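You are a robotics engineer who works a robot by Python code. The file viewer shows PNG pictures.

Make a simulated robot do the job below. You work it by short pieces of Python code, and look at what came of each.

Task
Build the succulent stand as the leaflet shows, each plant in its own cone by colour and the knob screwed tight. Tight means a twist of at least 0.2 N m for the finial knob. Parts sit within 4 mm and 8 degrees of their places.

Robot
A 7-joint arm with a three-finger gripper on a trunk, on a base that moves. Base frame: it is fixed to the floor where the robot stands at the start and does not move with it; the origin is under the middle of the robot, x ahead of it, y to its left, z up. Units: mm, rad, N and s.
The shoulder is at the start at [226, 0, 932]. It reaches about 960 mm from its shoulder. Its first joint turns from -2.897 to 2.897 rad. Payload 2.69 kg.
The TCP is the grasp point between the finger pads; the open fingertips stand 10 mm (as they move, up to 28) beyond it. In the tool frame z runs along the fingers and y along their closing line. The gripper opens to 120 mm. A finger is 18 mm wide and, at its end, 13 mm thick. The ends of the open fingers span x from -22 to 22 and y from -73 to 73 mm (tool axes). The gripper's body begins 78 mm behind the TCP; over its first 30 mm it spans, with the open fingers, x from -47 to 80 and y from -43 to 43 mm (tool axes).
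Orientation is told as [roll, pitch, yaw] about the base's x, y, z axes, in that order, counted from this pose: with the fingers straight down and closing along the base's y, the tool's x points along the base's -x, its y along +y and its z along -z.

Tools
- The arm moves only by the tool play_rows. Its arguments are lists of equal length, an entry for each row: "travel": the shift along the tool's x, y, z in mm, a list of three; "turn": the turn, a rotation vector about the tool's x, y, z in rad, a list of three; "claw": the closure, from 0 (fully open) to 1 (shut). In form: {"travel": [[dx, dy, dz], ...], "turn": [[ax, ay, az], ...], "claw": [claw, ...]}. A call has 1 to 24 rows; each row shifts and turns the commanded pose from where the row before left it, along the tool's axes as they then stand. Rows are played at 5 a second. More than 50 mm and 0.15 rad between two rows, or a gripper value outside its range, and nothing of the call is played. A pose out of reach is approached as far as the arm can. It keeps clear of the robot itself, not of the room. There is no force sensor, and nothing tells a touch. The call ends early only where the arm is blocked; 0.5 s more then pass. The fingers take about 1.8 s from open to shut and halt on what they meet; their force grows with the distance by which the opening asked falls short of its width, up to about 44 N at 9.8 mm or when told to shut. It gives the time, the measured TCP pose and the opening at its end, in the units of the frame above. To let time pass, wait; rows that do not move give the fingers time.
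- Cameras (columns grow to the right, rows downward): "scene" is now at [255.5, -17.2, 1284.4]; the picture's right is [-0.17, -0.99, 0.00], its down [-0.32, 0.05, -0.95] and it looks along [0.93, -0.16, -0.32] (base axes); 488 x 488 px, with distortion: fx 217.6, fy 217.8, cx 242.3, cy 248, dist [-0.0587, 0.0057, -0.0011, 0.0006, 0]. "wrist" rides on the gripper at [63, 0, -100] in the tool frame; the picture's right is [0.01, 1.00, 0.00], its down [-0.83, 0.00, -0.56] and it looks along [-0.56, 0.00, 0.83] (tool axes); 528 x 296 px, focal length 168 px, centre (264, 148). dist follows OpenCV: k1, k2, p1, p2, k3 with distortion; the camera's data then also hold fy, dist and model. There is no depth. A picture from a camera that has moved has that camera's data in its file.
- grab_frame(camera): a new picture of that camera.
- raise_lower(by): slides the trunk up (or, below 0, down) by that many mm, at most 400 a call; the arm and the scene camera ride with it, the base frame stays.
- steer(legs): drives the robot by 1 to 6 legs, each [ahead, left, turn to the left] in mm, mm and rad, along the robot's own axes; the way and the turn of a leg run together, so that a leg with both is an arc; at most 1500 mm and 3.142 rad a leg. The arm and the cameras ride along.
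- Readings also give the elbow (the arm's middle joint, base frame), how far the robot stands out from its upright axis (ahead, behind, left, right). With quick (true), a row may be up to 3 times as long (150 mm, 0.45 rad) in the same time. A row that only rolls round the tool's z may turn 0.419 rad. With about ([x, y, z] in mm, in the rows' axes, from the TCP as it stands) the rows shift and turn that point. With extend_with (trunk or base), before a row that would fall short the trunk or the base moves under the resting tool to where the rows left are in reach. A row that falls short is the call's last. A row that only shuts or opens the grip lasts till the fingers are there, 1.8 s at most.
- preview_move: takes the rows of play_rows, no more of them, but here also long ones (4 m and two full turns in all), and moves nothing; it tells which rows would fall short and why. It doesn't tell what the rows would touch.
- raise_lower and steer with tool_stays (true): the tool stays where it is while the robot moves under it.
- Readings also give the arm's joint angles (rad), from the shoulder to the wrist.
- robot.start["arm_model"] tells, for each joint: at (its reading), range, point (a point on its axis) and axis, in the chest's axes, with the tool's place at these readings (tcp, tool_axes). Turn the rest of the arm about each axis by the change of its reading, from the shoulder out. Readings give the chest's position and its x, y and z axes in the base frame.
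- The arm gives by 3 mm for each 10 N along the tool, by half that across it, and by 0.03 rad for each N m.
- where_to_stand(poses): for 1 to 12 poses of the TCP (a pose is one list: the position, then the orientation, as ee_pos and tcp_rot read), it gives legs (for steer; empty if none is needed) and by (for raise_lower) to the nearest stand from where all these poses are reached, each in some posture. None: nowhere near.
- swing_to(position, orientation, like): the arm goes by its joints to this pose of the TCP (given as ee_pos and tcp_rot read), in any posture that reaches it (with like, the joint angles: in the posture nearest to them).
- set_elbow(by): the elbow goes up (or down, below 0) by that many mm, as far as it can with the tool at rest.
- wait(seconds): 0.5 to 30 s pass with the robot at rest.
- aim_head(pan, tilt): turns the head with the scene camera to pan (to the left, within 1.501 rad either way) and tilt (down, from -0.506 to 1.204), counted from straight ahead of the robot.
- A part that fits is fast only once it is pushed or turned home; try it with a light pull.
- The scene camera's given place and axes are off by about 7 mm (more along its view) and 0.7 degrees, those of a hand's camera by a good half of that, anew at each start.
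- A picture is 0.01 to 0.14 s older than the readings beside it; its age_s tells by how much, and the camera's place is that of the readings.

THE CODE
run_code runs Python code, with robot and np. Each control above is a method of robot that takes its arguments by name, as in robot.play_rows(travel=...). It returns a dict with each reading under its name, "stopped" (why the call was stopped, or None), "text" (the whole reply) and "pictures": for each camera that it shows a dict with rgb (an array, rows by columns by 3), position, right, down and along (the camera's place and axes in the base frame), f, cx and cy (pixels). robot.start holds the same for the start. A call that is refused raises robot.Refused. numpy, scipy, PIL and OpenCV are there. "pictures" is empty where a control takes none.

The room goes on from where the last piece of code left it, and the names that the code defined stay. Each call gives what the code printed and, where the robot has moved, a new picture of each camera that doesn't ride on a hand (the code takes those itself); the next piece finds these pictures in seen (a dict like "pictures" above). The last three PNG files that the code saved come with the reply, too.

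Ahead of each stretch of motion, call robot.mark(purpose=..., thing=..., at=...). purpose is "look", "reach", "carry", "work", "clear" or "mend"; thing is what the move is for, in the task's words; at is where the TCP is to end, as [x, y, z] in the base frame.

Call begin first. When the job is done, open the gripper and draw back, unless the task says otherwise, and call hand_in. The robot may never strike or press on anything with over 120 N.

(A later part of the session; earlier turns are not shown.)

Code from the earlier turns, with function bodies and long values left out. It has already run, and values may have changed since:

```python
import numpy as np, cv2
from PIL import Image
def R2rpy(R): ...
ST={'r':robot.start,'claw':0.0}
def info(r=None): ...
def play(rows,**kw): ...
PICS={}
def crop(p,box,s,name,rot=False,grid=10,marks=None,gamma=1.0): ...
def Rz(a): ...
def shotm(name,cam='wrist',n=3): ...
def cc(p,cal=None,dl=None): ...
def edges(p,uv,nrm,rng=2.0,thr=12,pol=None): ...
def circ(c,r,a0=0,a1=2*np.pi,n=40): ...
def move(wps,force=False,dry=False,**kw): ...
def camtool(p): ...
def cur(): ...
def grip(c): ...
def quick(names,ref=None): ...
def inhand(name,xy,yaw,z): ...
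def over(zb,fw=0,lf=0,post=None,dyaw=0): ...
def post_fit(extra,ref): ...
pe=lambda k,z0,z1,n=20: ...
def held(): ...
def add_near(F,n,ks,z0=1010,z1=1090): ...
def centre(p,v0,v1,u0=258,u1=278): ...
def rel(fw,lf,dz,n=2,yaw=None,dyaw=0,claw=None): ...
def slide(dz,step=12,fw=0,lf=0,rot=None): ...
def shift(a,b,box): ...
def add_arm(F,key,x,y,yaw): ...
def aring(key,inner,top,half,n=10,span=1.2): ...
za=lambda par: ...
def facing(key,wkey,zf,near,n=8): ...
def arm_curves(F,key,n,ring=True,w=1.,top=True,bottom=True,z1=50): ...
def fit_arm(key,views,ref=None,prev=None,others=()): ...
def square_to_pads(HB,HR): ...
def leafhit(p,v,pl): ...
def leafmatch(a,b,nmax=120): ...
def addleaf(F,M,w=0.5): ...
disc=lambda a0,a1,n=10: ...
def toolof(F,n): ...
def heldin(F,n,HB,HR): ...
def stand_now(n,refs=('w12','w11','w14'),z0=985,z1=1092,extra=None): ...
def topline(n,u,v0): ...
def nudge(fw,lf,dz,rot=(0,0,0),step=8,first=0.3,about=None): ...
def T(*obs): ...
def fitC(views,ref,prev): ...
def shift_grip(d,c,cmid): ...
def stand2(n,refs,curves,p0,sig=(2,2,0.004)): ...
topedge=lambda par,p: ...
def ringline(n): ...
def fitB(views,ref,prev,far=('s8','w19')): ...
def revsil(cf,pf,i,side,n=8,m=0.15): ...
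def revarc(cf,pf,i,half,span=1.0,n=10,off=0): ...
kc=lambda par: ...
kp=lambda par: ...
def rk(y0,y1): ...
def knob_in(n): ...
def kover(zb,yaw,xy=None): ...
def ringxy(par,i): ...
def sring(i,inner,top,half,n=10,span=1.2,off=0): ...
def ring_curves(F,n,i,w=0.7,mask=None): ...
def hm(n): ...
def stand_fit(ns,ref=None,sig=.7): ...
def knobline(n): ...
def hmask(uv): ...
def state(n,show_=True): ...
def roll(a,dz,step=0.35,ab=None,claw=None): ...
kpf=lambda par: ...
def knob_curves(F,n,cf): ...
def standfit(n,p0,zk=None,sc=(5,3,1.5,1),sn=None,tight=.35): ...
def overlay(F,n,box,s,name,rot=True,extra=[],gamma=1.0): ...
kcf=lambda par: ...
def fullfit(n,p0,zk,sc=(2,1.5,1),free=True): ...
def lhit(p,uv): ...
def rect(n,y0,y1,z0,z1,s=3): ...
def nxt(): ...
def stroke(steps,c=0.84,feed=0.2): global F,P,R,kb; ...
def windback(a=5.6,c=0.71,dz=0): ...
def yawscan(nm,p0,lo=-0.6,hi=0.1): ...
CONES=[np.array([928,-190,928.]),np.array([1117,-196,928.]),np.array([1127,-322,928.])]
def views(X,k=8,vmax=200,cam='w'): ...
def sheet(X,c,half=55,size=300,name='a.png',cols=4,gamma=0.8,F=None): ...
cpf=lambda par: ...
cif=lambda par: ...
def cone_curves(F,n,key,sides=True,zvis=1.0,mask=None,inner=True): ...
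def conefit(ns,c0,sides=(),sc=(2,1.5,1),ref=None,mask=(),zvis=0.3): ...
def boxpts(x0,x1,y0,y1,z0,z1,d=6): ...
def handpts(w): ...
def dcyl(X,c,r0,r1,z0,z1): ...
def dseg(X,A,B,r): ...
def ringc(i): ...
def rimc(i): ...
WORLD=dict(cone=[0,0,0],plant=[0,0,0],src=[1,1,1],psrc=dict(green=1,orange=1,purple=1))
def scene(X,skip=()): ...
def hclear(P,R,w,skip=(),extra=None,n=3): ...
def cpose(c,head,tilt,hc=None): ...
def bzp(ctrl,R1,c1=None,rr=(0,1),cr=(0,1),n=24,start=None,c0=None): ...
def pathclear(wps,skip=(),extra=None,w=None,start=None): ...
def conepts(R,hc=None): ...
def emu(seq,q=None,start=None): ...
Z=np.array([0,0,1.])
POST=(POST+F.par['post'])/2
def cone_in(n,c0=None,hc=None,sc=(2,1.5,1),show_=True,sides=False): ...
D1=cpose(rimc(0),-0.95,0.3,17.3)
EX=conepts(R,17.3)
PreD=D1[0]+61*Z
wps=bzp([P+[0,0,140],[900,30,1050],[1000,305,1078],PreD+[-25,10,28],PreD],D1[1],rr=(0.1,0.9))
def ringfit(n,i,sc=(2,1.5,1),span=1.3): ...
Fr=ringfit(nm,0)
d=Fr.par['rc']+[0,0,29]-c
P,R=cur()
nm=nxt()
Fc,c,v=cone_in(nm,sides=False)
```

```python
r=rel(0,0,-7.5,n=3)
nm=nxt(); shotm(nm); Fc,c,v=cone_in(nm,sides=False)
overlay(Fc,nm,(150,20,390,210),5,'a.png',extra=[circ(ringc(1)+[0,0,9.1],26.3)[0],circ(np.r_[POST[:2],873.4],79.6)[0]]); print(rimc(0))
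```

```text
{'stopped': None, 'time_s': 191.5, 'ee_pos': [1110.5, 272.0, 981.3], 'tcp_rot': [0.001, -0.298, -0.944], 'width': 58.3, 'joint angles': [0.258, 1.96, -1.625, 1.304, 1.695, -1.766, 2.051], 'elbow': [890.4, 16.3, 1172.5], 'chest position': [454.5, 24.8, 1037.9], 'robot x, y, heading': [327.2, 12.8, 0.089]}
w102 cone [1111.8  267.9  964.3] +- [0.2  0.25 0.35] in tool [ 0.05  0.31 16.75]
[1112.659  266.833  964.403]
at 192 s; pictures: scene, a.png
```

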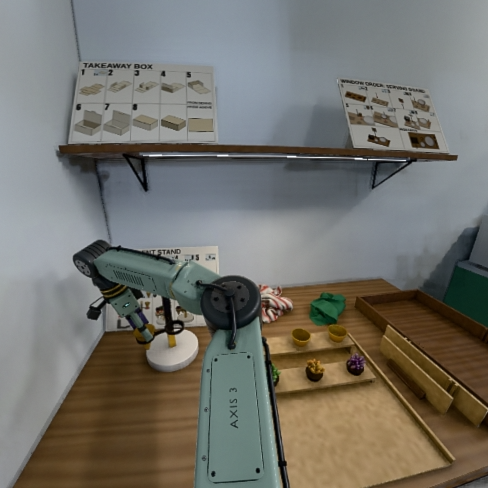

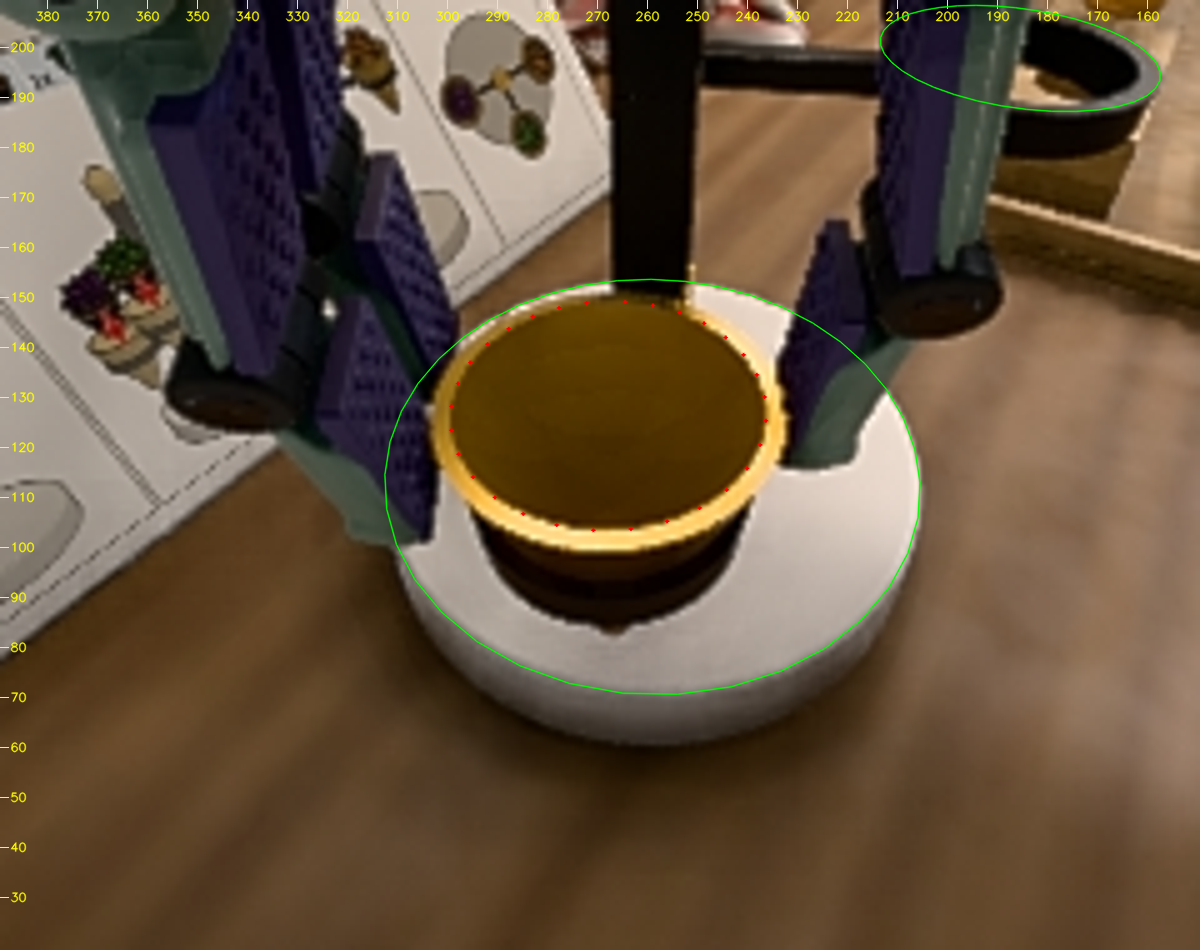

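```python
robot.mark(purpose='work',thing='first cone, pressed home and tried',at=cur()[0].round(1).tolist())
P,R=cur(); dz=lambda a:(R.T@np.array([0,0,a])).tolist()
r=play(dict(travel=[dz(-2.5),dz(0),dz(0),dz(3.5),dz(3.8)],turn=[[0,0,0]]*5,claw=[ST['claw']]*5)); info()
nm=nxt(); shotm(nm); Fc,c,v=cone_in(nm,sides=False)
a=crop(PICS['w102'],(220,60,320,160),6,None,rot=True,gamma=0.7); b=crop(PICS[nm],(220,60,320,160),6,None,rot=True,gamma=0.7); Image.fromarray(np.hstack([a,b])).save('a.png')
print(shift('w102',nm,(160,170,200,200)),shift('w101','w102',(160,170,200,200)))
```

```text
{'stopped': None, 'time_s': 192.7, 'ee_pos': [1110.7, 272.1, 981.1], 'tcp_rot': [0.001, -0.298, -0.944], 'width': 58.3, 'joint angles': [0.26, 1.958, -1.62, 1.306, 1.693, -1.768, 2.053], 'elbow': [886.7, 17.3, 1175.1], 'chest position': [456.8, 25.2, 1037.9], 'robot x, y, heading': [327.2, 12.8, 0.089]}
w103 cone [1112.1  267.8  964. ] +- [0.2  0.25 0.35] in tool [-0.07  0.32 16.85]
(array([-0.1 ,  0.27]), 0.994) (array([-0.5 ,  3.62]), 0.945)
at 193 s; pictures: scene, a.png
```

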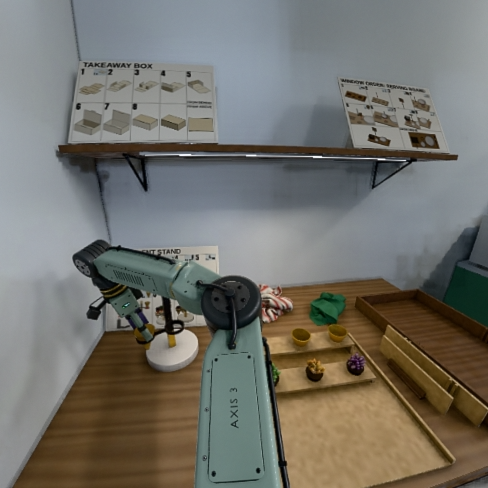

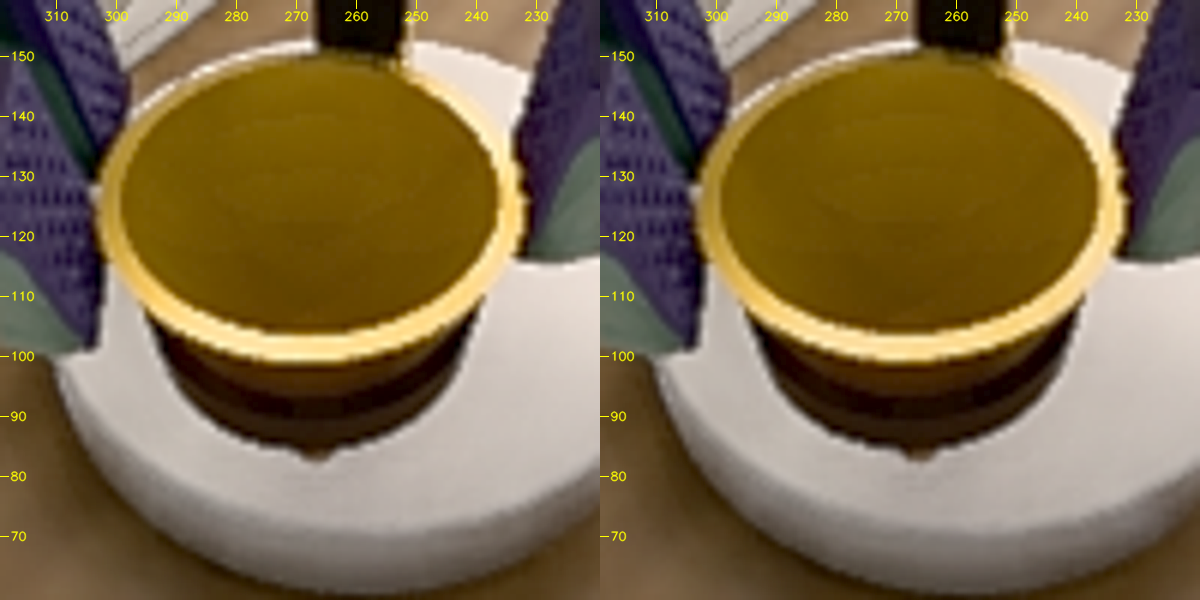

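```python
robot.mark(purpose='clear',thing='first cone',at=(cur()[0]+[-40,25,50]).round(1).tolist())
grip(0.38)
nm=nxt(); shotm(nm); Fc,c,v=cone_in(nm,sides=False)
print(shift('w103',nm,(160,170,195,200)),shift('w103',nm,(240,85,295,150)),shift('w103',nm,(250,152,275,200)))
a=crop(PICS['w103'],(220,60,320,160),6,None,rot=True,gamma=0.7); b=crop(PICS[nm],(220,60,320,160),6,None,rot=True,gamma=0.7); Image.fromarray(np.hstack([a,b])).save('a.png')
```

```text
{'stopped': None, 'time_s': 193.5, 'ee_pos': [1111.2, 271.1, 981.6], 'tcp_rot': [0.003, -0.298, -0.946], 'width': 74.8, 'joint angles': [0.258, 1.96, -1.618, 1.302, 1.693, -1.77, 2.051], 'elbow': [894.0, 15.4, 1169.2], 'chest position': [456.6, 25.2, 1038.2], 'robot x, y, heading': [327.2, 12.8, 0.089]}
w104 cone [1112.3  267.6  964.5] +- [0.2  0.24 0.35] in tool [ 0.63  0.27 18.2 ]
(array([-1.03, -1.17]), 0.638) (array([-0.03, -1.41]), 0.988) (array([ 0.08, -0.45]), 0.997)
at 194 s; pictures: scene, a.png
```

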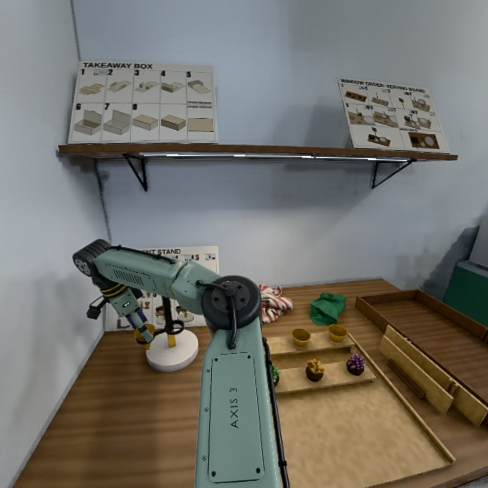

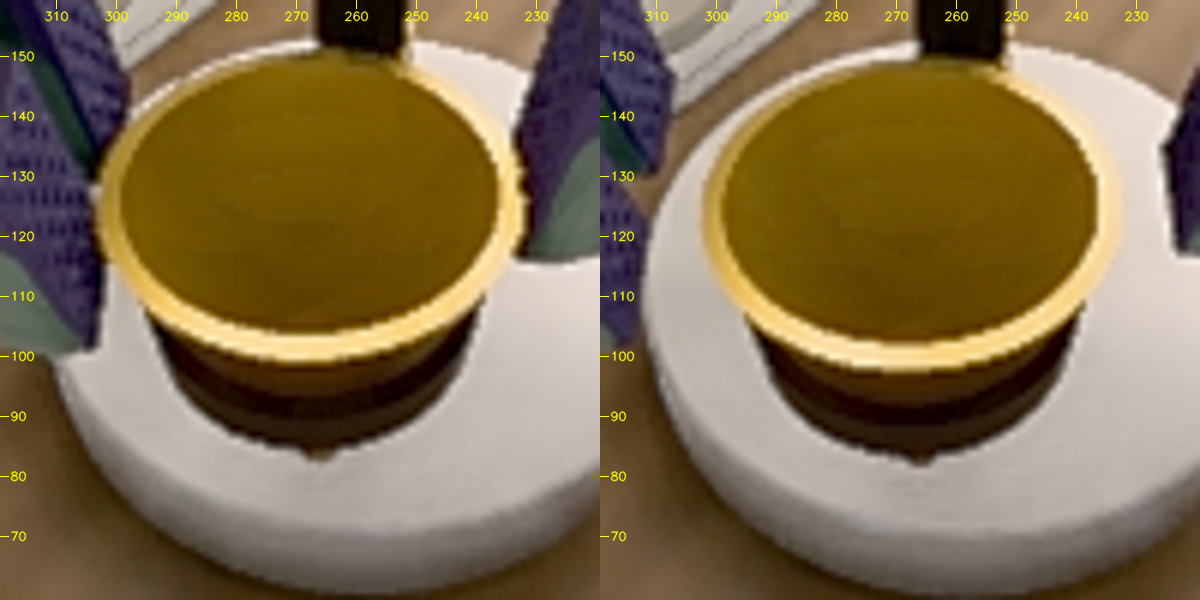

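```python
WORLD['cone'][0]=1
G2=cpose(CONES[1],-0.15,0.3); Pre=G2[0]+45*Z; P,R=cur(); print(hclear(*G2,82,skip=('src1',)))
wps=bzp([P+[-15,20,110],[940,290,1075],[960,-60,1060],Pre+[-10,10,45],Pre],G2[1],0.32,rr=(0.1,0.85),cr=(0.2,0.8))
print(pathclear(wps)); print(np.array([w[0] for w in wps[1::2]]).round())
move(wps,dry=True,v=45)
```

```text
[(8, 'rackB'), (31, 'src2'), (39, 'table')]
[(6, 'cone0'), (19, 'ring0'), (31, 'src1'), (35, 'ring1'), (38, 'bar0')]
[[1090.  276. 1027.]
 [1054.  257. 1054.]
 [1027.  217. 1063.]
 [1011.  169. 1065.]
 [1005.  120. 1063.]
 [1005.   70. 1059.]
 [1010.   21. 1054.]
 [1019.  -28. 1048.]
 [1033.  -75. 1041.]
 [1052. -121. 1031.]
 [1075. -163. 1017.]
 [1099. -194.  989.]]
   [ 0.25  1.99 -1.6   1.29  1.71 -1.8   2.05] 0.0 [ 887.   18. 1183.] [125.  65.  56.]
   [ 0.39  2.08 -1.46  1.49  1.8  -1.85  2.06] 0.0 [ 866.  -23. 1216.] [146.  99.  77.]
   [ 0.68  2.06 -1.29  1.76  1.83 -1.84  1.94] 0.0 [ 836. -110. 1217.] [163. 113. 156.]
   [ 0.94  1.98 -1.16  1.91  1.8  -1.83  1.7 ] 0.0 [ 796. -187. 1193.] [174. 143. 247.]
   [ 1.14  1.87 -1.1   1.95  1.73 -1.82  1.37] 0.0 [ 753. -244. 1159.] [170. 190. 341.]
   [ 1.28  1.77 -1.1   1.89  1.66 -1.78  1.  ] 0.0 [ 717. -277. 1126.] [164. 248. 435.]
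   [ 1.32  1.71 -1.14  1.73  1.59 -1.73  0.67] 0.0 [ 705. -289. 1102.] [142. 306. 521.]
   [ 1.31  1.66 -1.21  1.6   1.52 -1.68  0.53] 0.0 [ 712. -289. 1085.] [120. 339. 567.]
   [ 1.31  1.66 -1.21  1.6   1.52 -1.68  0.53] 0.0 [ 712. -289. 1085.] [120. 339. 567.]
rows 15 clear table/post/wall [120.  65.  56.] min elbow z 1085.0 end q [ 1.31  1.66 -1.21  1.6   1.52 -1.68  0.53] err 0.0
every row is in reach
at 194 s; pictures: scene
```

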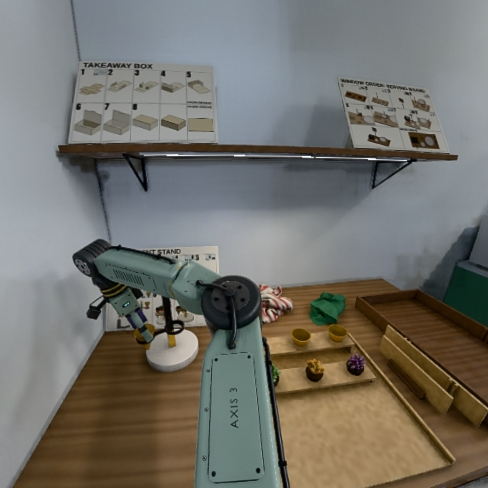

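```python
wps=bzp([P+[-20,28,125],[940,290,1070],[960,-60,1060],Pre+[-10,10,45],Pre],G2[1],0.32,rr=(0.1,0.85),cr=(0.2,0.8))
robot.mark(purpose='reach',thing='second cone',at=G2[0].round(1).tolist())
r=move(wps,v=45)
nm=nxt(); shotm(nm); shotm('s'+nm[1:],'scene'); Fc,c,v=cone_in(nm,CONES[1]); print(CONES[1],cur()[0],Pre); overlay(Fc,nm,(130,0,400,220),4,'a.png')
crop(PICS['s'+nm[1:]],(120,255,220,385),7,'b.png')
```

```text
rows 15 clear table/post/wall [120.  66.  52.] min elbow z 1084.0 end q [ 1.31  1.66 -1.2   1.6   1.52 -1.68  0.53] err 0.0
{'stopped': None, 'time_s': 197.3, 'ee_pos': [1098.0, -195.6, 989.7], 'tcp_rot': [-0.009, -0.297, -0.152], 'width': 81.6, 'joint angles': [1.325, 1.71, -1.251, 1.599, 1.562, -1.634, 0.534], 'elbow': [708.1, -288.1, 1099.3], 'chest position': [456.3, 25.5, 1038.8], 'robot x, y, heading': [327.2, 12.8, 0.089]}
w105 cone [1103.6 -195.1  928.7] +- [0.33 0.12 0.51] in tool [12.29  1.82 61.17]
[1104.138 -194.409  928.023] [1097.263 -195.509  990.842] [1099.111 -194.054  989.264]
at 197 s; pictures: scene, a.png, b.png
```

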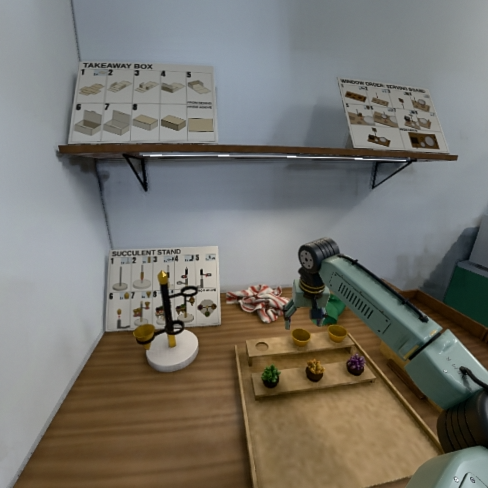

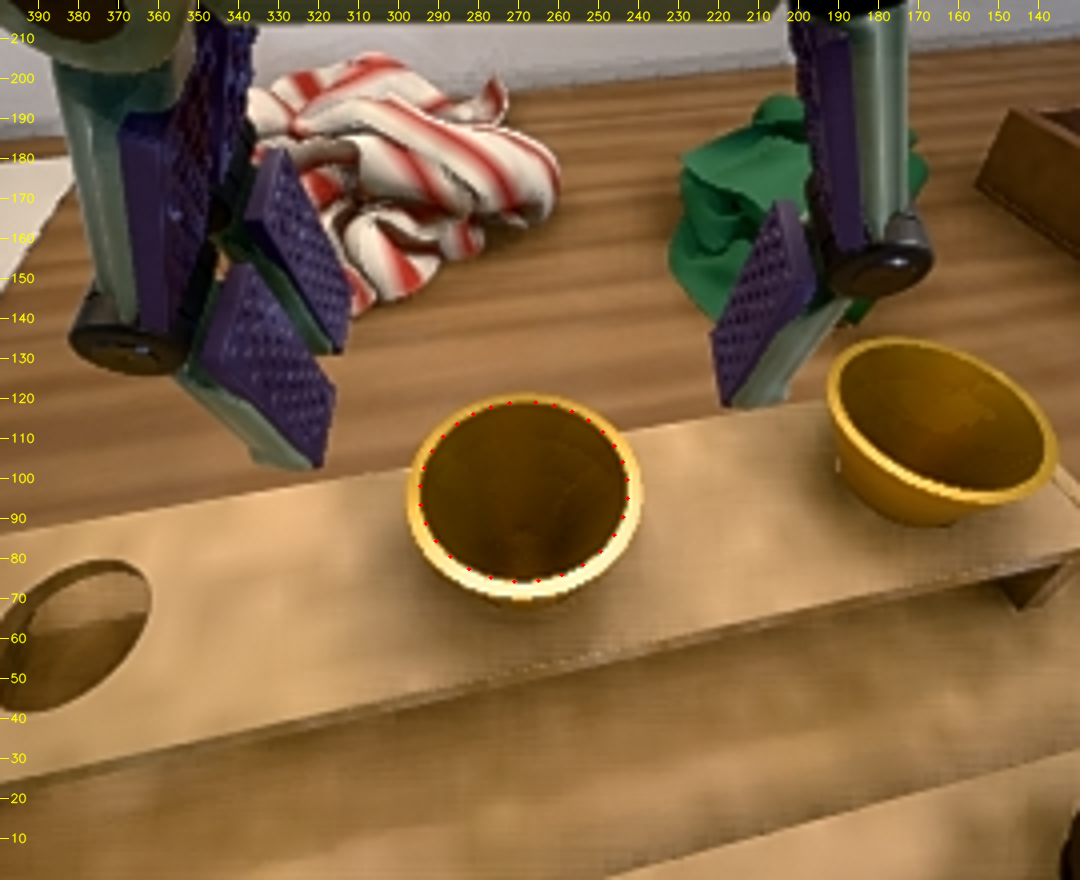

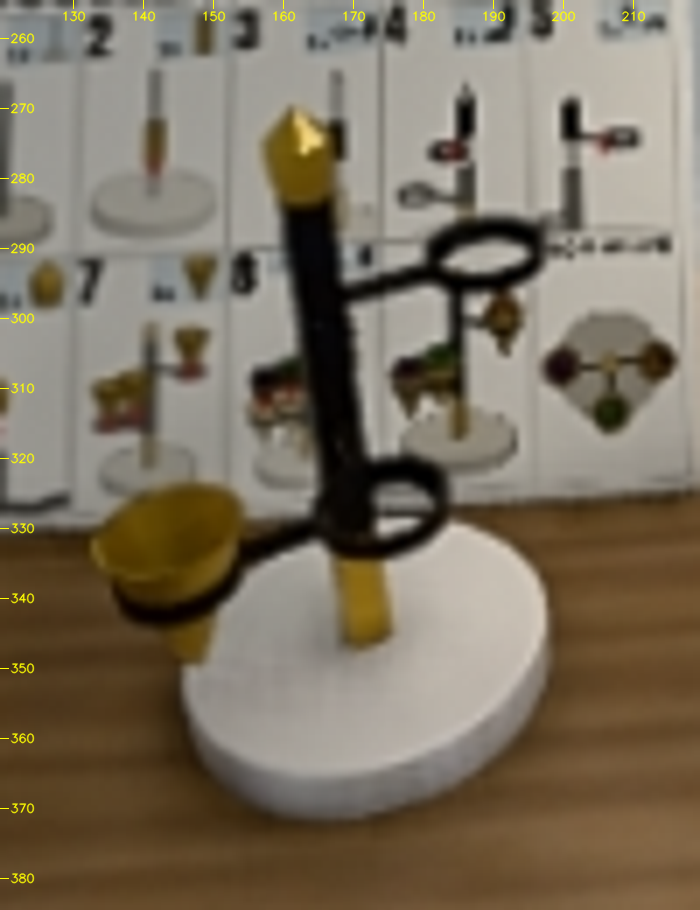

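```python
print(T(('w52',(384.5,110)),('w56',(372.3,128)),('w100',(182.5,170.5))))
CONES[1]=(CONES[1]+c)/2; G2=cpose(CONES[1],-0.15,0.3)
zr=T(('w52',(384.5,110)),('w56',(372.3,128)),('w100',(182.5,170.5)))[0][2]
if zr<906:
    r=move([(G2[0]+0.3*(Pre-cur()[0])*[-1,-1,0],G2[1])],v=18)
    nm=nxt(); shotm(nm); Fc,c,v=cone_in(nm,CONES[1]); overlay(Fc,nm,(170,60,370,210),5,'a.png')
```

```text
(array([1097. ,  -75. ,  897.1]), [[-0.0, 0.7], [0.2, -0.1], [0.5, -0.2]])
rows 4 clear table/post/wall [100. 330. 567.] min elbow z 1074.0 end q [ 1.34  1.64 -1.31  1.65  1.51 -1.58  0.55] err 0.0
{'stopped': None, 'time_s': 198.4, 'ee_pos': [1099.8, -194.9, 943.0], 'tcp_rot': [0.001, -0.296, -0.151], 'width': 81.6, 'joint angles': [1.34, 1.644, -1.307, 1.646, 1.508, -1.574, 0.552], 'elbow': [704.5, -292.1, 1072.4], 'chest position': [456.5, 25.4, 1038.8], 'robot x, y, heading': [327.2, 12.8, 0.089]}
w106 cone [1104.2 -194.5  928.8] +- [0.29 0.1  0.32] in tool [ 1.06  0.1  15.02]
at 198 s; pictures: scene, a.png
```

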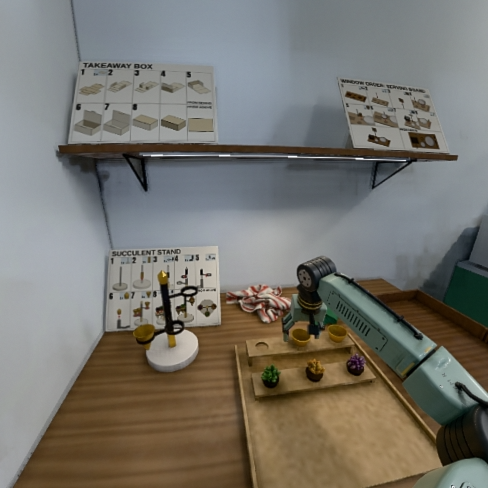

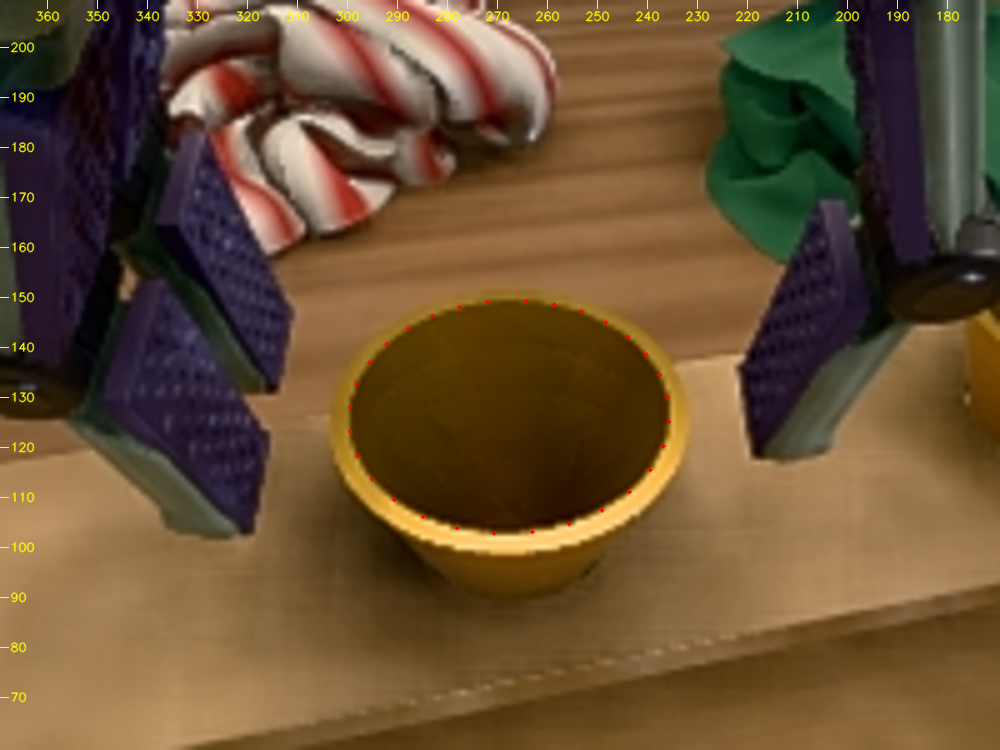

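```python
r=play(dict(travel=[[0.6,0,0],[0,0,0]],turn=[[0,0,0]]*2,claw=[0.44,0.555])); info()
nm=nxt(); shotm(nm); Fc,c,v=cone_in(nm,CONES[1],sides=False); overlay(Fc,nm,(170,60,370,210),5,'a.png')
WORLD['src'][1]=0
D2=cpose(rimc(1),0.4,0.3,v[2]); PreD=D2[0]+61*Z; P,R=cur(); EX=conepts(R,v[2])
wps=[(P+35*Z,R,0.555)]+bzp([P+[0,0,130],[1035,10,1125],PreD+[-25,-40,25],PreD],D2[1],rr=(0.05,0.9),start=(P+35*Z,R))
print(pathclear(wps,extra=EX,w=60,skip=('table','rackB'))); print(np.array([w[0] for w in wps[::2]]).round())
move(wps,dry=True,v=42)
```

```text
{'stopped': None, 'time_s': 199.8, 'ee_pos': [1099.8, -194.7, 945.4], 'tcp_rot': [0.0, -0.296, -0.151], 'width': 58.6, 'joint angles': [1.342, 1.644, -1.306, 1.648, 1.508, -1.576, 0.553], 'elbow': [704.5, -292.1, 1072.4], 'chest position': [456.3, 25.5, 1038.9], 'robot x, y, heading': [327.2, 12.8, 0.089]}
w107 cone [1104.7 -194.4  928.8] +- [0.29 0.1  0.32] in tool [ 0.33  0.24 15.84]
[(11, 'bar1'), (11, 'ring1'), (29, 'post'), (43, 'src2'), (44, 'ring2')]
[[1100. -194.  979.]
 [1097. -184. 1012.]
 [1091. -161. 1038.]
 [1084. -133. 1058.]
 [1077. -102. 1073.]
 [1071.  -70. 1085.]
 [1066.  -36. 1095.]
 [1061.   -2. 1103.]
 [1059.   32. 1108.]
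 [1058.   67. 1111.]
 [1060.  103. 1111.]
 [1066.  137. 1107.]
 [1078.  168. 1096.]]
   [ 1.33  1.67 -1.28  1.63  1.53 -1.6   0.55] 0.0 [ 704. -292. 1085.] [114. 333. 568.]
   [ 1.3   1.77 -1.18  1.6   1.64 -1.69  0.52] 0.0 [ 713. -280. 1123.] [161. 318. 540.]
   [ 1.24  1.83 -1.11  1.66  1.73 -1.74  0.55] 0.0 [ 728. -265. 1146.] [175. 269. 477.]
   [ 1.14  1.88 -1.07  1.7   1.8  -1.75  0.6 ] 0.0 [ 753. -241. 1165.] [176. 218. 400.]
   [ 0.99  1.92 -1.08  1.7   1.83 -1.74  0.63] 0.0 [ 787. -205. 1179.] [164. 169. 317.]
   [ 0.8   1.95 -1.14  1.64  1.81 -1.7   0.65] 0.0 [ 826. -156. 1185.] [153. 115. 237.]
   [ 0.76  1.95 -1.17  1.61  1.8  -1.69  0.66] 0.0 [ 836. -142. 1184.] [139.  99. 221.]
rows 12 clear table/post/wall [114.  99. 221.] min elbow z 1085.0 end q [ 0.76  1.95 -1.17  1.61  1.8  -1.69  0.66] err 0.0
every row is in reach
at 200 s; pictures: scene, a.png
```

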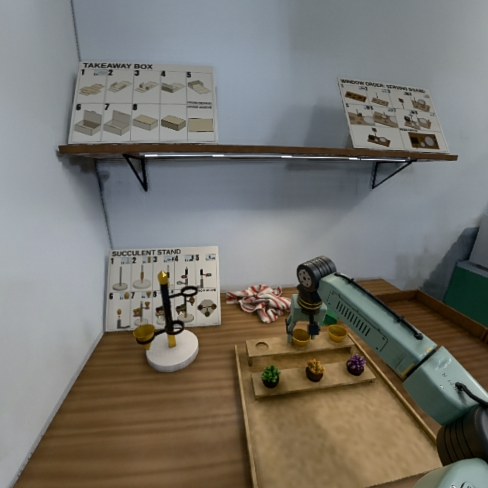

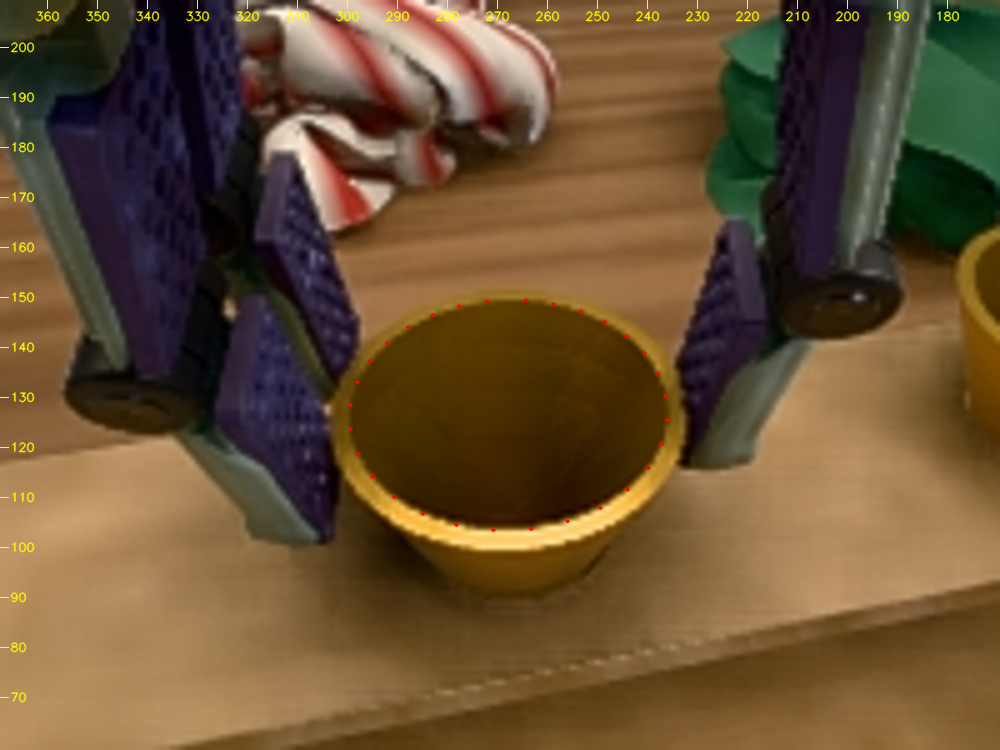

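```python
robot.mark(purpose='carry',thing='second cone to the front ring',at=D2[0].round(1).tolist())
r=move(wps,v=40)
nm=nxt(); shotm(nm); Fc,c,v=cone_in(nm,sides=True)
def ringfit(n,i,sc=(2,1.5,1)):
    F=quick([n],n); F.add('rc',ringc(i),[5,5,0.6]); cf=lambda par:par['rc']
    pf=lambda par:[(22.27,0),(18.76,0),(22.75,9.13),(26.26,9.13)]
    F.curve(n,revarc(cf,pf,2,'near',0.7,10),rng=1.3,thr=10)
    for off in(1.45,-1.45): F.curve(n,revarc(cf,pf,3,'near',0.3,6,off=off),rng=1.3,thr=10)
    for off in(1.75,-1.75): F.curve(n,revarc(cf,pf,1,'near',0.3,6,off=off),rng=1.3,thr=10)
    F.solve(sc,show=False); print('ring',i,F.par['rc'].round(1),'model',ringc(i).round(1)); return F
Fr=ringfit(nm,1)
overlay(Fr,nm,(150,20,390,210),5,'a.png',extra=[circ(c,26.7)[0],circ(rimc(0),29.9)[0],circ(np.r_[POST[:2],873.4],79.6)[0]]); print(rimc(1),cur()[0],PreD,R2rpy(cur()[1]))
```

```text
rows 13 clear table/post/wall [113.  99. 221.] min elbow z 1085.0 end q [ 0.76  1.95 -1.17  1.61  1.8  -1.69  0.66] err 0.0
{'stopped': None, 'time_s': 203.0, 'ee_pos': [1076.0, 169.9, 1097.5], 'tcp_rot': [0.0, -0.304, 0.402], 'width': 58.6, 'joint angles': [0.756, 1.953, -1.173, 1.616, 1.799, -1.684, 0.661], 'elbow': [834.2, -141.2, 1185.8], 'chest position': [456.3, 25.4, 1038.5], 'robot x, y, heading': [327.2, 12.8, 0.089]}
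w108 cone [1079.1  171.3 1082.7] +- [0.28 0.12 0.39] in tool [ 0.49  0.23 15.37]
ring 1 [1082.1  169.9  991.1] model [1082.5  170.   990.6]
[1082.498  169.974 1019.616] [1075.4    169.478 1097.537] [1078.343  167.783 1095.745] [ 0.    -0.304  0.402]
at 203 s; pictures: scene, a.png
```

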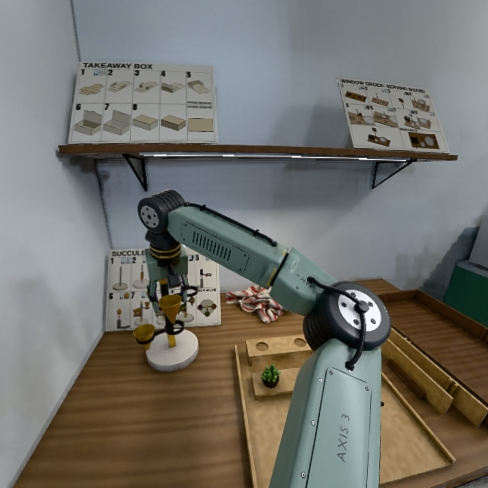

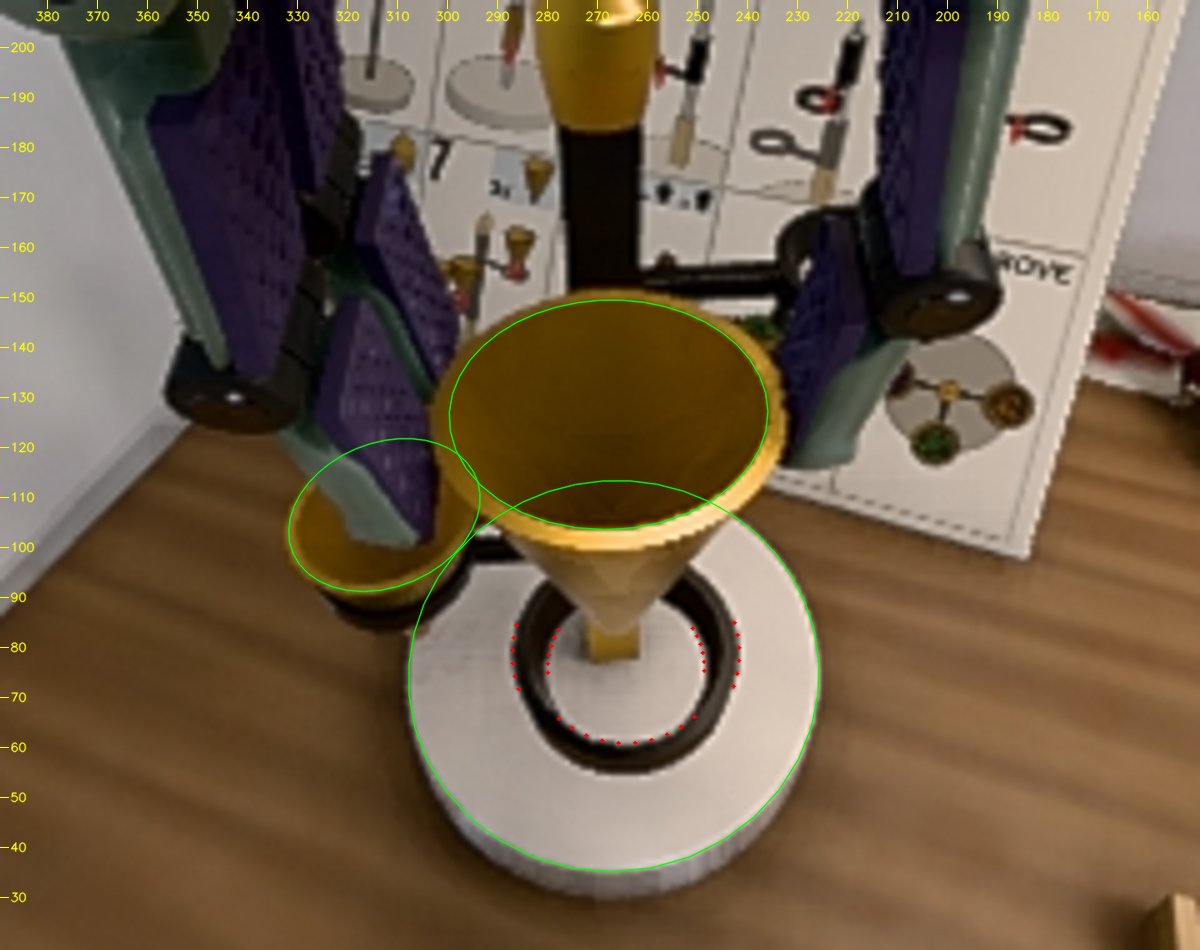

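```python
d=Fr.par['rc']+[0,0,29]-c; print(d)
P,R=cur()
r=move([(P+[d[0]*0.8,d[1]*0.8,d[2]*0.6],R),(P+d*[0.8,0.8,1]+4*Z,R)],v=16)
nm=nxt(); shotm(nm); Fc,c,v=cone_in(nm,sides=False)
overlay(Fc,nm,(150,20,390,210),5,'a.png',extra=[circ(ringc(1)+[0,0,9.1],26.3)[0],circ(rimc(0),29.9)[0],circ(np.r_[POST[:2],873.4],79.6)[0]]); print(rimc(1))
```

```text
[  2.962  -1.394 -62.654]
rows 5 clear table/post/wall [120.  61. 219.] min elbow z 1157.0 end q [ 0.79  1.88 -1.24  1.72  1.73 -1.61  0.7 ] err 0.0
{'stopped': None, 'time_s': 204.3, 'ee_pos': [1079.4, 167.9, 1038.5], 'tcp_rot': [0.0, -0.304, 0.402], 'width': 58.6, 'joint angles': [0.787, 1.874, -1.237, 1.719, 1.735, -1.607, 0.695], 'elbow': [838.8, -157.9, 1159.9], 'chest position': [454.6, 25.8, 1037.3], 'robot x, y, heading': [327.2, 12.8, 0.089]}
w109 cone [1079.3  168.2 1029.6] +- [0.35 0.18 0.39] in tool [2.89 0.94 8.46]
[1082.498  169.974 1019.616]
at 204 s; pictures: scene, a.png
```

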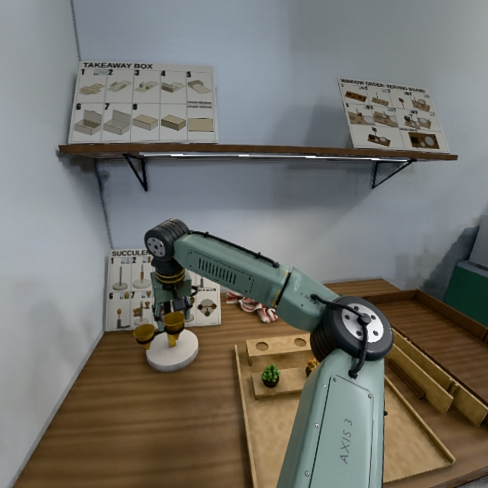

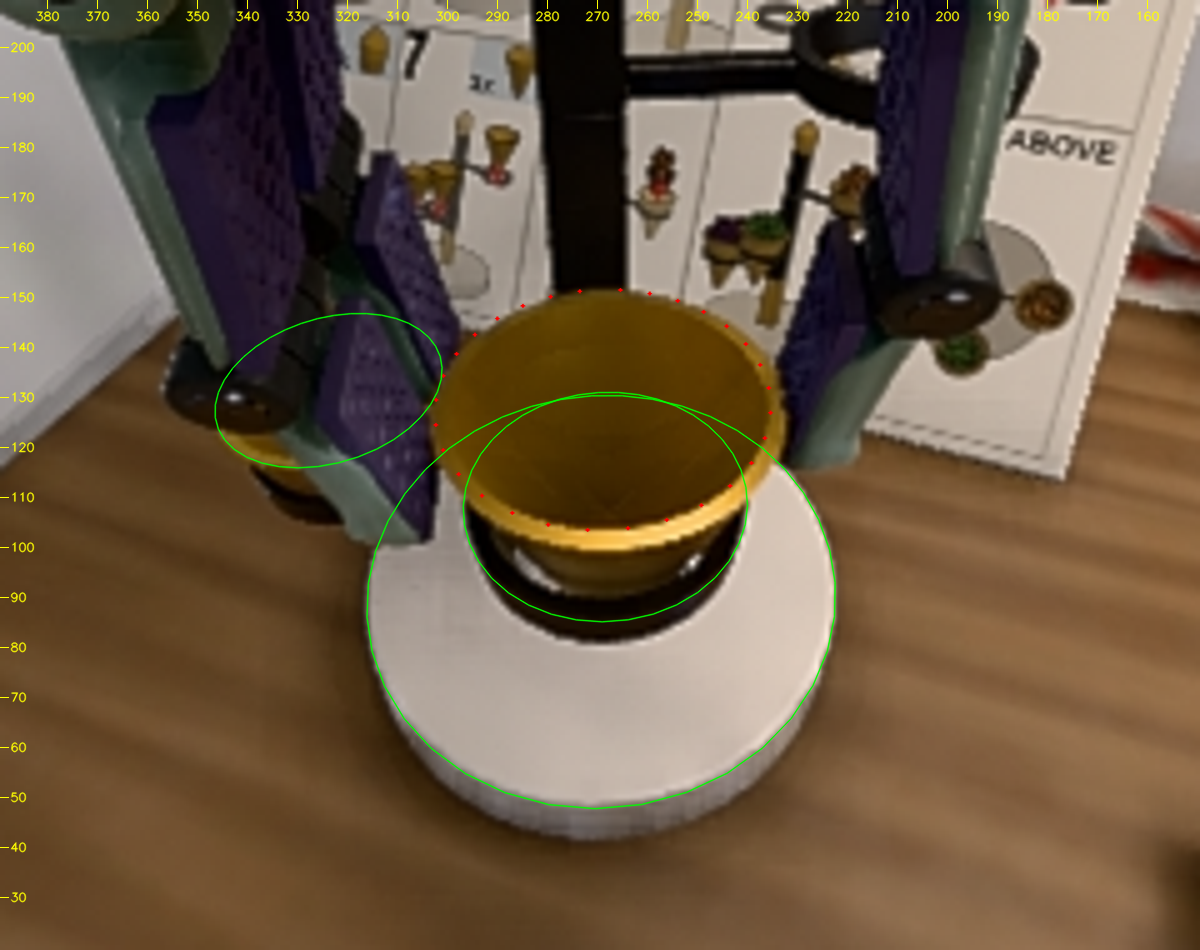

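```python
print(shift('w108',nm,(235,98,300,112)))
P,R=cur(); v=np.array([0.4,0.25,15.6]); c=P+R@v; print(c,rimc(1)-c)
def seat(d,press=5.,pull=2.2,n=3):
    """down by d to the seat, press, then a light pull"""
    P,R=cur(); tz=lambda a:(R.T@np.array(a,float)).tolist(); d=np.array(d,float)
    tr=[tz(d/2),tz(d/2),tz([0,0,-press/2]),tz([0,0,-press/2]),[0,0,0]]
    r=play(dict(travel=tr,turn=[[0,0,0]]*len(tr),claw=[ST['claw']]*len(tr))); info(); n1=nxt(); shotm(n1); z1=cur()[0][2]
    if r['stopped']: return n1,None
    tr=[tz([0,0,(press+pull)/2])]*2
    r=play(dict(travel=tr,turn=[[0,0,0]]*len(tr),claw=[ST['claw']]*len(tr))); info(); n2=nxt(); shotm(n2); print('z pressed',z1.round(1),'z pulled',cur()[0][2].round(1))
    return n1,n2
robot.mark(purpose='work',thing='second cone, pressed home and tried',at=(P+[0,0,-4]).round(1).tolist())
d=rimc(1)-c; n1,n2=seat([d[0]*0.5,d[1]*0.6,d[2]])
ims=[crop(PICS[n],(220,60,320,200),5,None,rot=True,gamma=0.7) for n in(nm,n1,n2)]; Image.fromarray(np.hstack(ims)).save('a.png')
print(shift(nm,n1,(235,185,262,202)),shift(n1,n2,(235,185,262,205)))
```

```text
(array([-3.26,  0.71]), 0.701)
[1083.738  169.386 1023.517] [-1.24   0.587 -3.901]
{'stopped': None, 'time_s': 205.4, 'ee_pos': [1078.6, 169.4, 1034.3], 'tcp_rot': [0.0, -0.31, 0.402], 'width': 58.6, 'joint angles': [0.792, 1.878, -1.25, 1.731, 1.735, -1.588, 0.7], 'elbow': [837.4, -156.7, 1157.8], 'chest position': [455.2, 25.7, 1036.6], 'robot x, y, heading': [327.2, 12.8, 0.089]}
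{'stopped': None, 'time_s': 206.2, 'ee_pos': [1080.1, 168.3, 1035.8], 'tcp_rot': [-0.001, -0.299, 0.403], 'width': 58.6, 'joint angles': [0.789, 1.881, -1.248, 1.721, 1.74, -1.599, 0.696], 'elbow': [837.1, -156.6, 1157.1], 'chest position': [456.0, 26.0, 1037.4], 'robot x, y, heading': [327.2, 12.8, 0.089]}
z pressed 1035.3 z pulled 1036.1
(array([0.42, 3.12]), 0.984) (array([-0.06, -0.31]), 0.993)
at 206 s; pictures: scene, a.png
```

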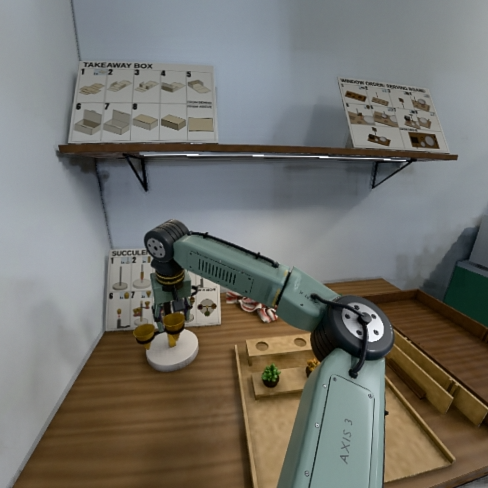

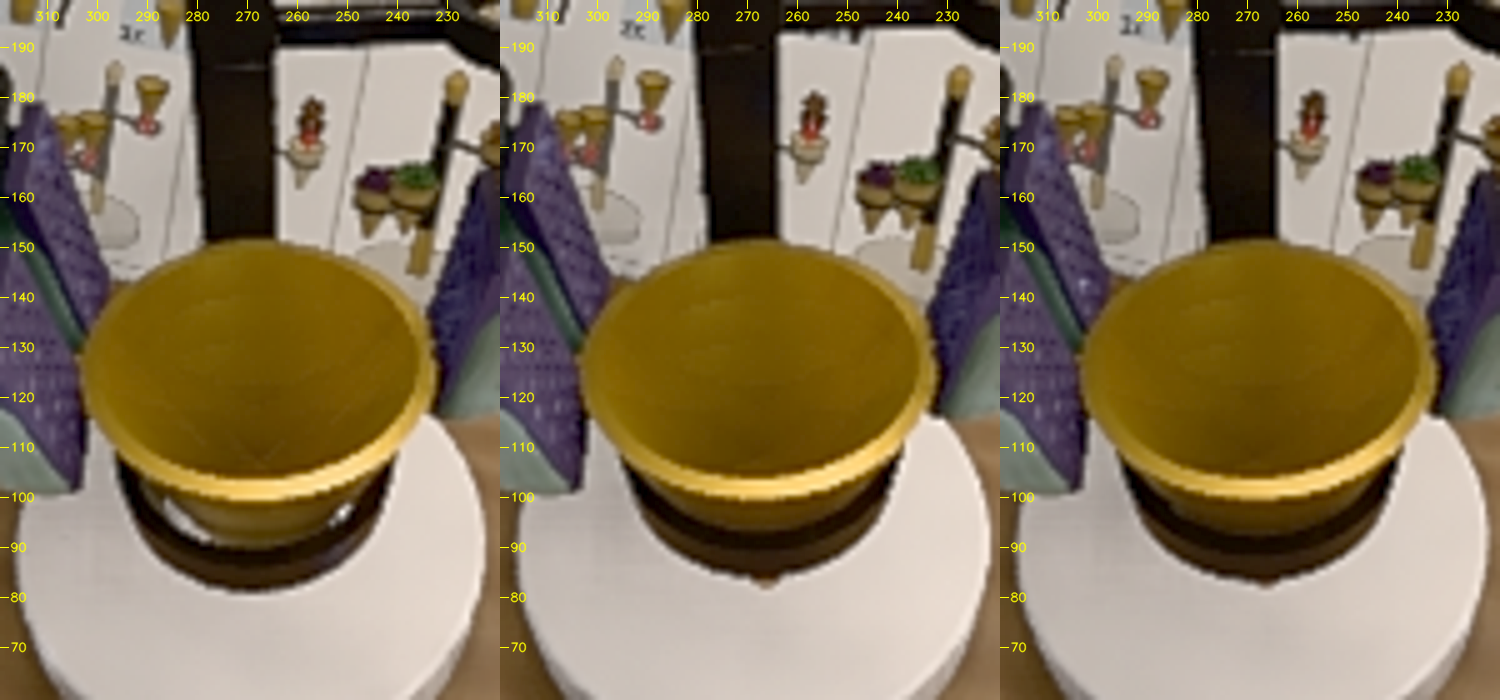

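```python
def vedge_at(n,u,v,rng=2.5,k=(-1,0,1)):
    off,st=edges(PICS[n],np.array([[u+j,v] for j in k],float),np.array([[0,1]]*len(k),float),rng,5); return round(float(v+off.mean()),2)
for n in('w101','w102','w103','w104','w109',n1,n2):
    print(n,'ring edge',vedge_at(n,275,85),vedge_at(n,259,85),'rim',vedge_at(n,267,99.5,1.8),'top',vedge_at(n,283,149,2))
ims=[crop(PICS[n],(235,75,300,115),9,None,rot=True,gamma=0.5) for n in('w102','w103',n1,n2)]; Image.fromarray(np.vstack([np.hstack(ims[:2]),np.hstack(ims[2:])])).save('a.png')
```

```text
w101 ring edge 82.42 82.54 rim 99.4 top 148.2
w102 ring edge 84.88 85.33 rim 99.38 top 148.89
w103 ring edge 85.15 85.34 rim 99.41 top 149.17
w104 ring edge 84.15 84.22 rim 98.16 top 148.72
w109 ring edge 82.16 82.58 rim 99.44 top 148.42
w110 ring edge 84.67 84.94 rim 99.7 top 148.42
w111 ring edge 83.71 84.31 rim 99.71 top 148.42
at 206 s; pictures: a.png
```

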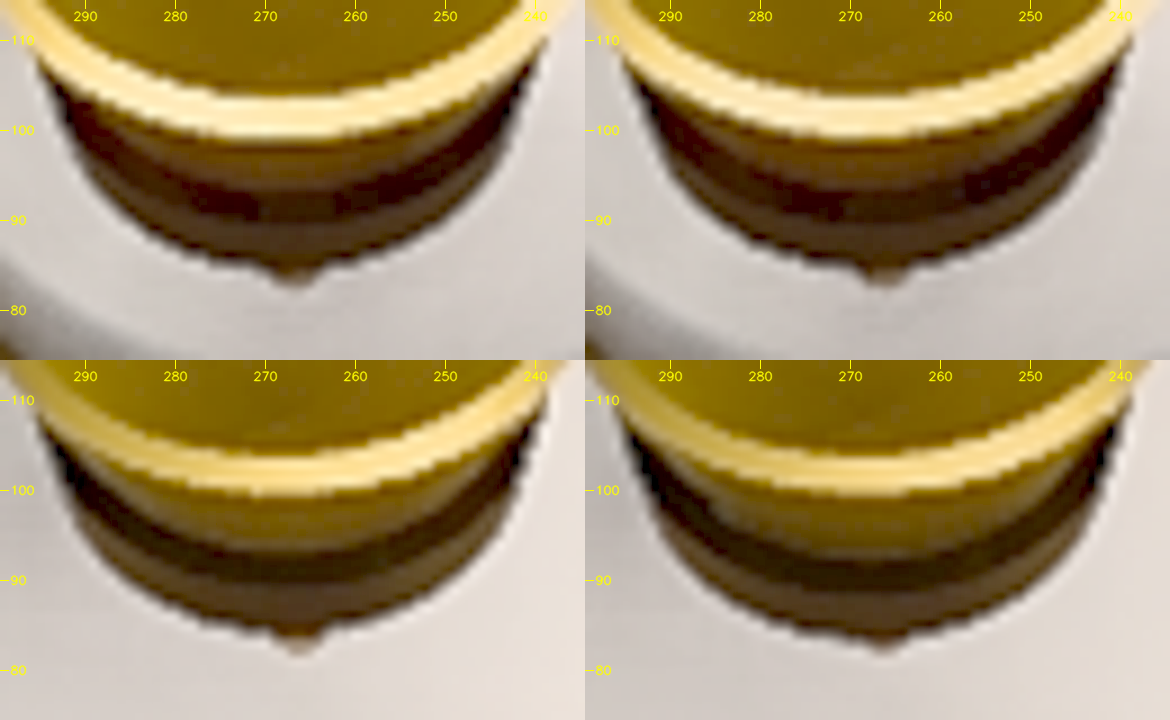

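```python
def relfit(n,i,vin,rb=None,show_=True):
    F=quick([n],n); F.add('rc',ringc(i),[3,3,3]); F.add('rb',[24.3 if rb is None else rb],3 if rb is None else 0.02); cf=lambda par:par['rc']
    pf=lambda par:[(par['rb'][0],0),(18.76,0),(22.75,9.13),(26.26,9.13)]
    F.curve(n,revarc(cf,pf,0,'near',0.8,16),rng=1.3,thr=15)
    for off in(1.2,-1.2): F.curve(n,revarc(cf,pf,3,'near',0.15,5,off=off),rng=1.3,thr=15)
    return F
for n,i in(('w100',0),('w108',1)):
    F=relfit(n,i,None); pf=lambda par:[(0,0),(18.76,0),(22.75,9.13),(26.26,9.13)]; cf=lambda par:par['rc']
    F.sig['rc'][2]=0.5
    F.curve(n,revarc(cf,pf,2,'near',0.7,10),rng=1.3,thr=10)
    for off in(1.75,-1.75): F.curve(n,revarc(cf,pf,1,'near',0.3,6,off=off),rng=1.3,thr=10)
    F.solve((2.5,1.5,1),keys=['rc','rb'])
rb=F.par['rb'][0]
for n,i,vin in(('w101',0,(0,.3,17)),('w102',0,(0,.3,16.9)),('w103',0,(0,.3,16.9)),('w109',1,(.4,.25,15.6)),(n1,1,(.3,.25,15.4)),(n2,1,(.3,.25,15.4))):
    F=relfit(n,i,vin,rb); F.solve((2.5,1.5,1),show=False); Pt,Rt_=camtool(PICS[n]); cw=Pt+Rt_@np.array(vin); h=R2rpy(Rt_)[2]
    print(n,'cone-ring (fw,left,up)',(Rz(h).T@(cw-F.par['rc'])).round(2),F.sd['rc'].round(2))
overlay(F,n2,(225,70,310,130),10,'a.png')
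```

```text
rc [1111.451  267.017  935.715] +- [0.168 0.191 0.451]
rb [25.527] +- [0.164]
res [('w100', 16, 0.03, 0.08), ('w100', 5, -0.03, 0.05), ('w100', 5, 0.06, 0.09), ('w100', 10, -0.04, 0.16), ('w100', 6, -0.41, 0.41), ('w100', 6, -0.22, 0.22)]
rc [1082.121  169.971  990.911] +- [0.219 0.133 0.451]
rb [25.444] +- [0.167]
res [('w108', 16, 0.04, 0.07), ('w108', 5, 0.02, 0.09), ('w108', 5, 0.08, 0.08), ('w108', 10, -0.1, 0.25), ('w108', 6, -0.34, 0.34), ('w108', 6, -0.25, 0.25)]
w101 cone-ring (fw,left,up) [ 0.31  0.19 32.67] [0.32 0.4  0.98]
w102 cone-ring (fw,left,up) [ 0.07  0.04 28.55] [0.36 0.45 1.06]
w103 cone-ring (fw,left,up) [ 0.21  0.19 28.14] [0.34 0.43 1.02]
w109 cone-ring (fw,left,up) [ 0.03 -1.02 33.49] [0.44 0.23 0.94]
w110 cone-ring (fw,left,up) [-0.22  0.1  29.33] [0.46 0.24 0.94]
w111 cone-ring (fw,left,up) [ 0.06 -0.14 30.25] [0.46 0.24 0.96]
at 206 s; pictures: a.png
```

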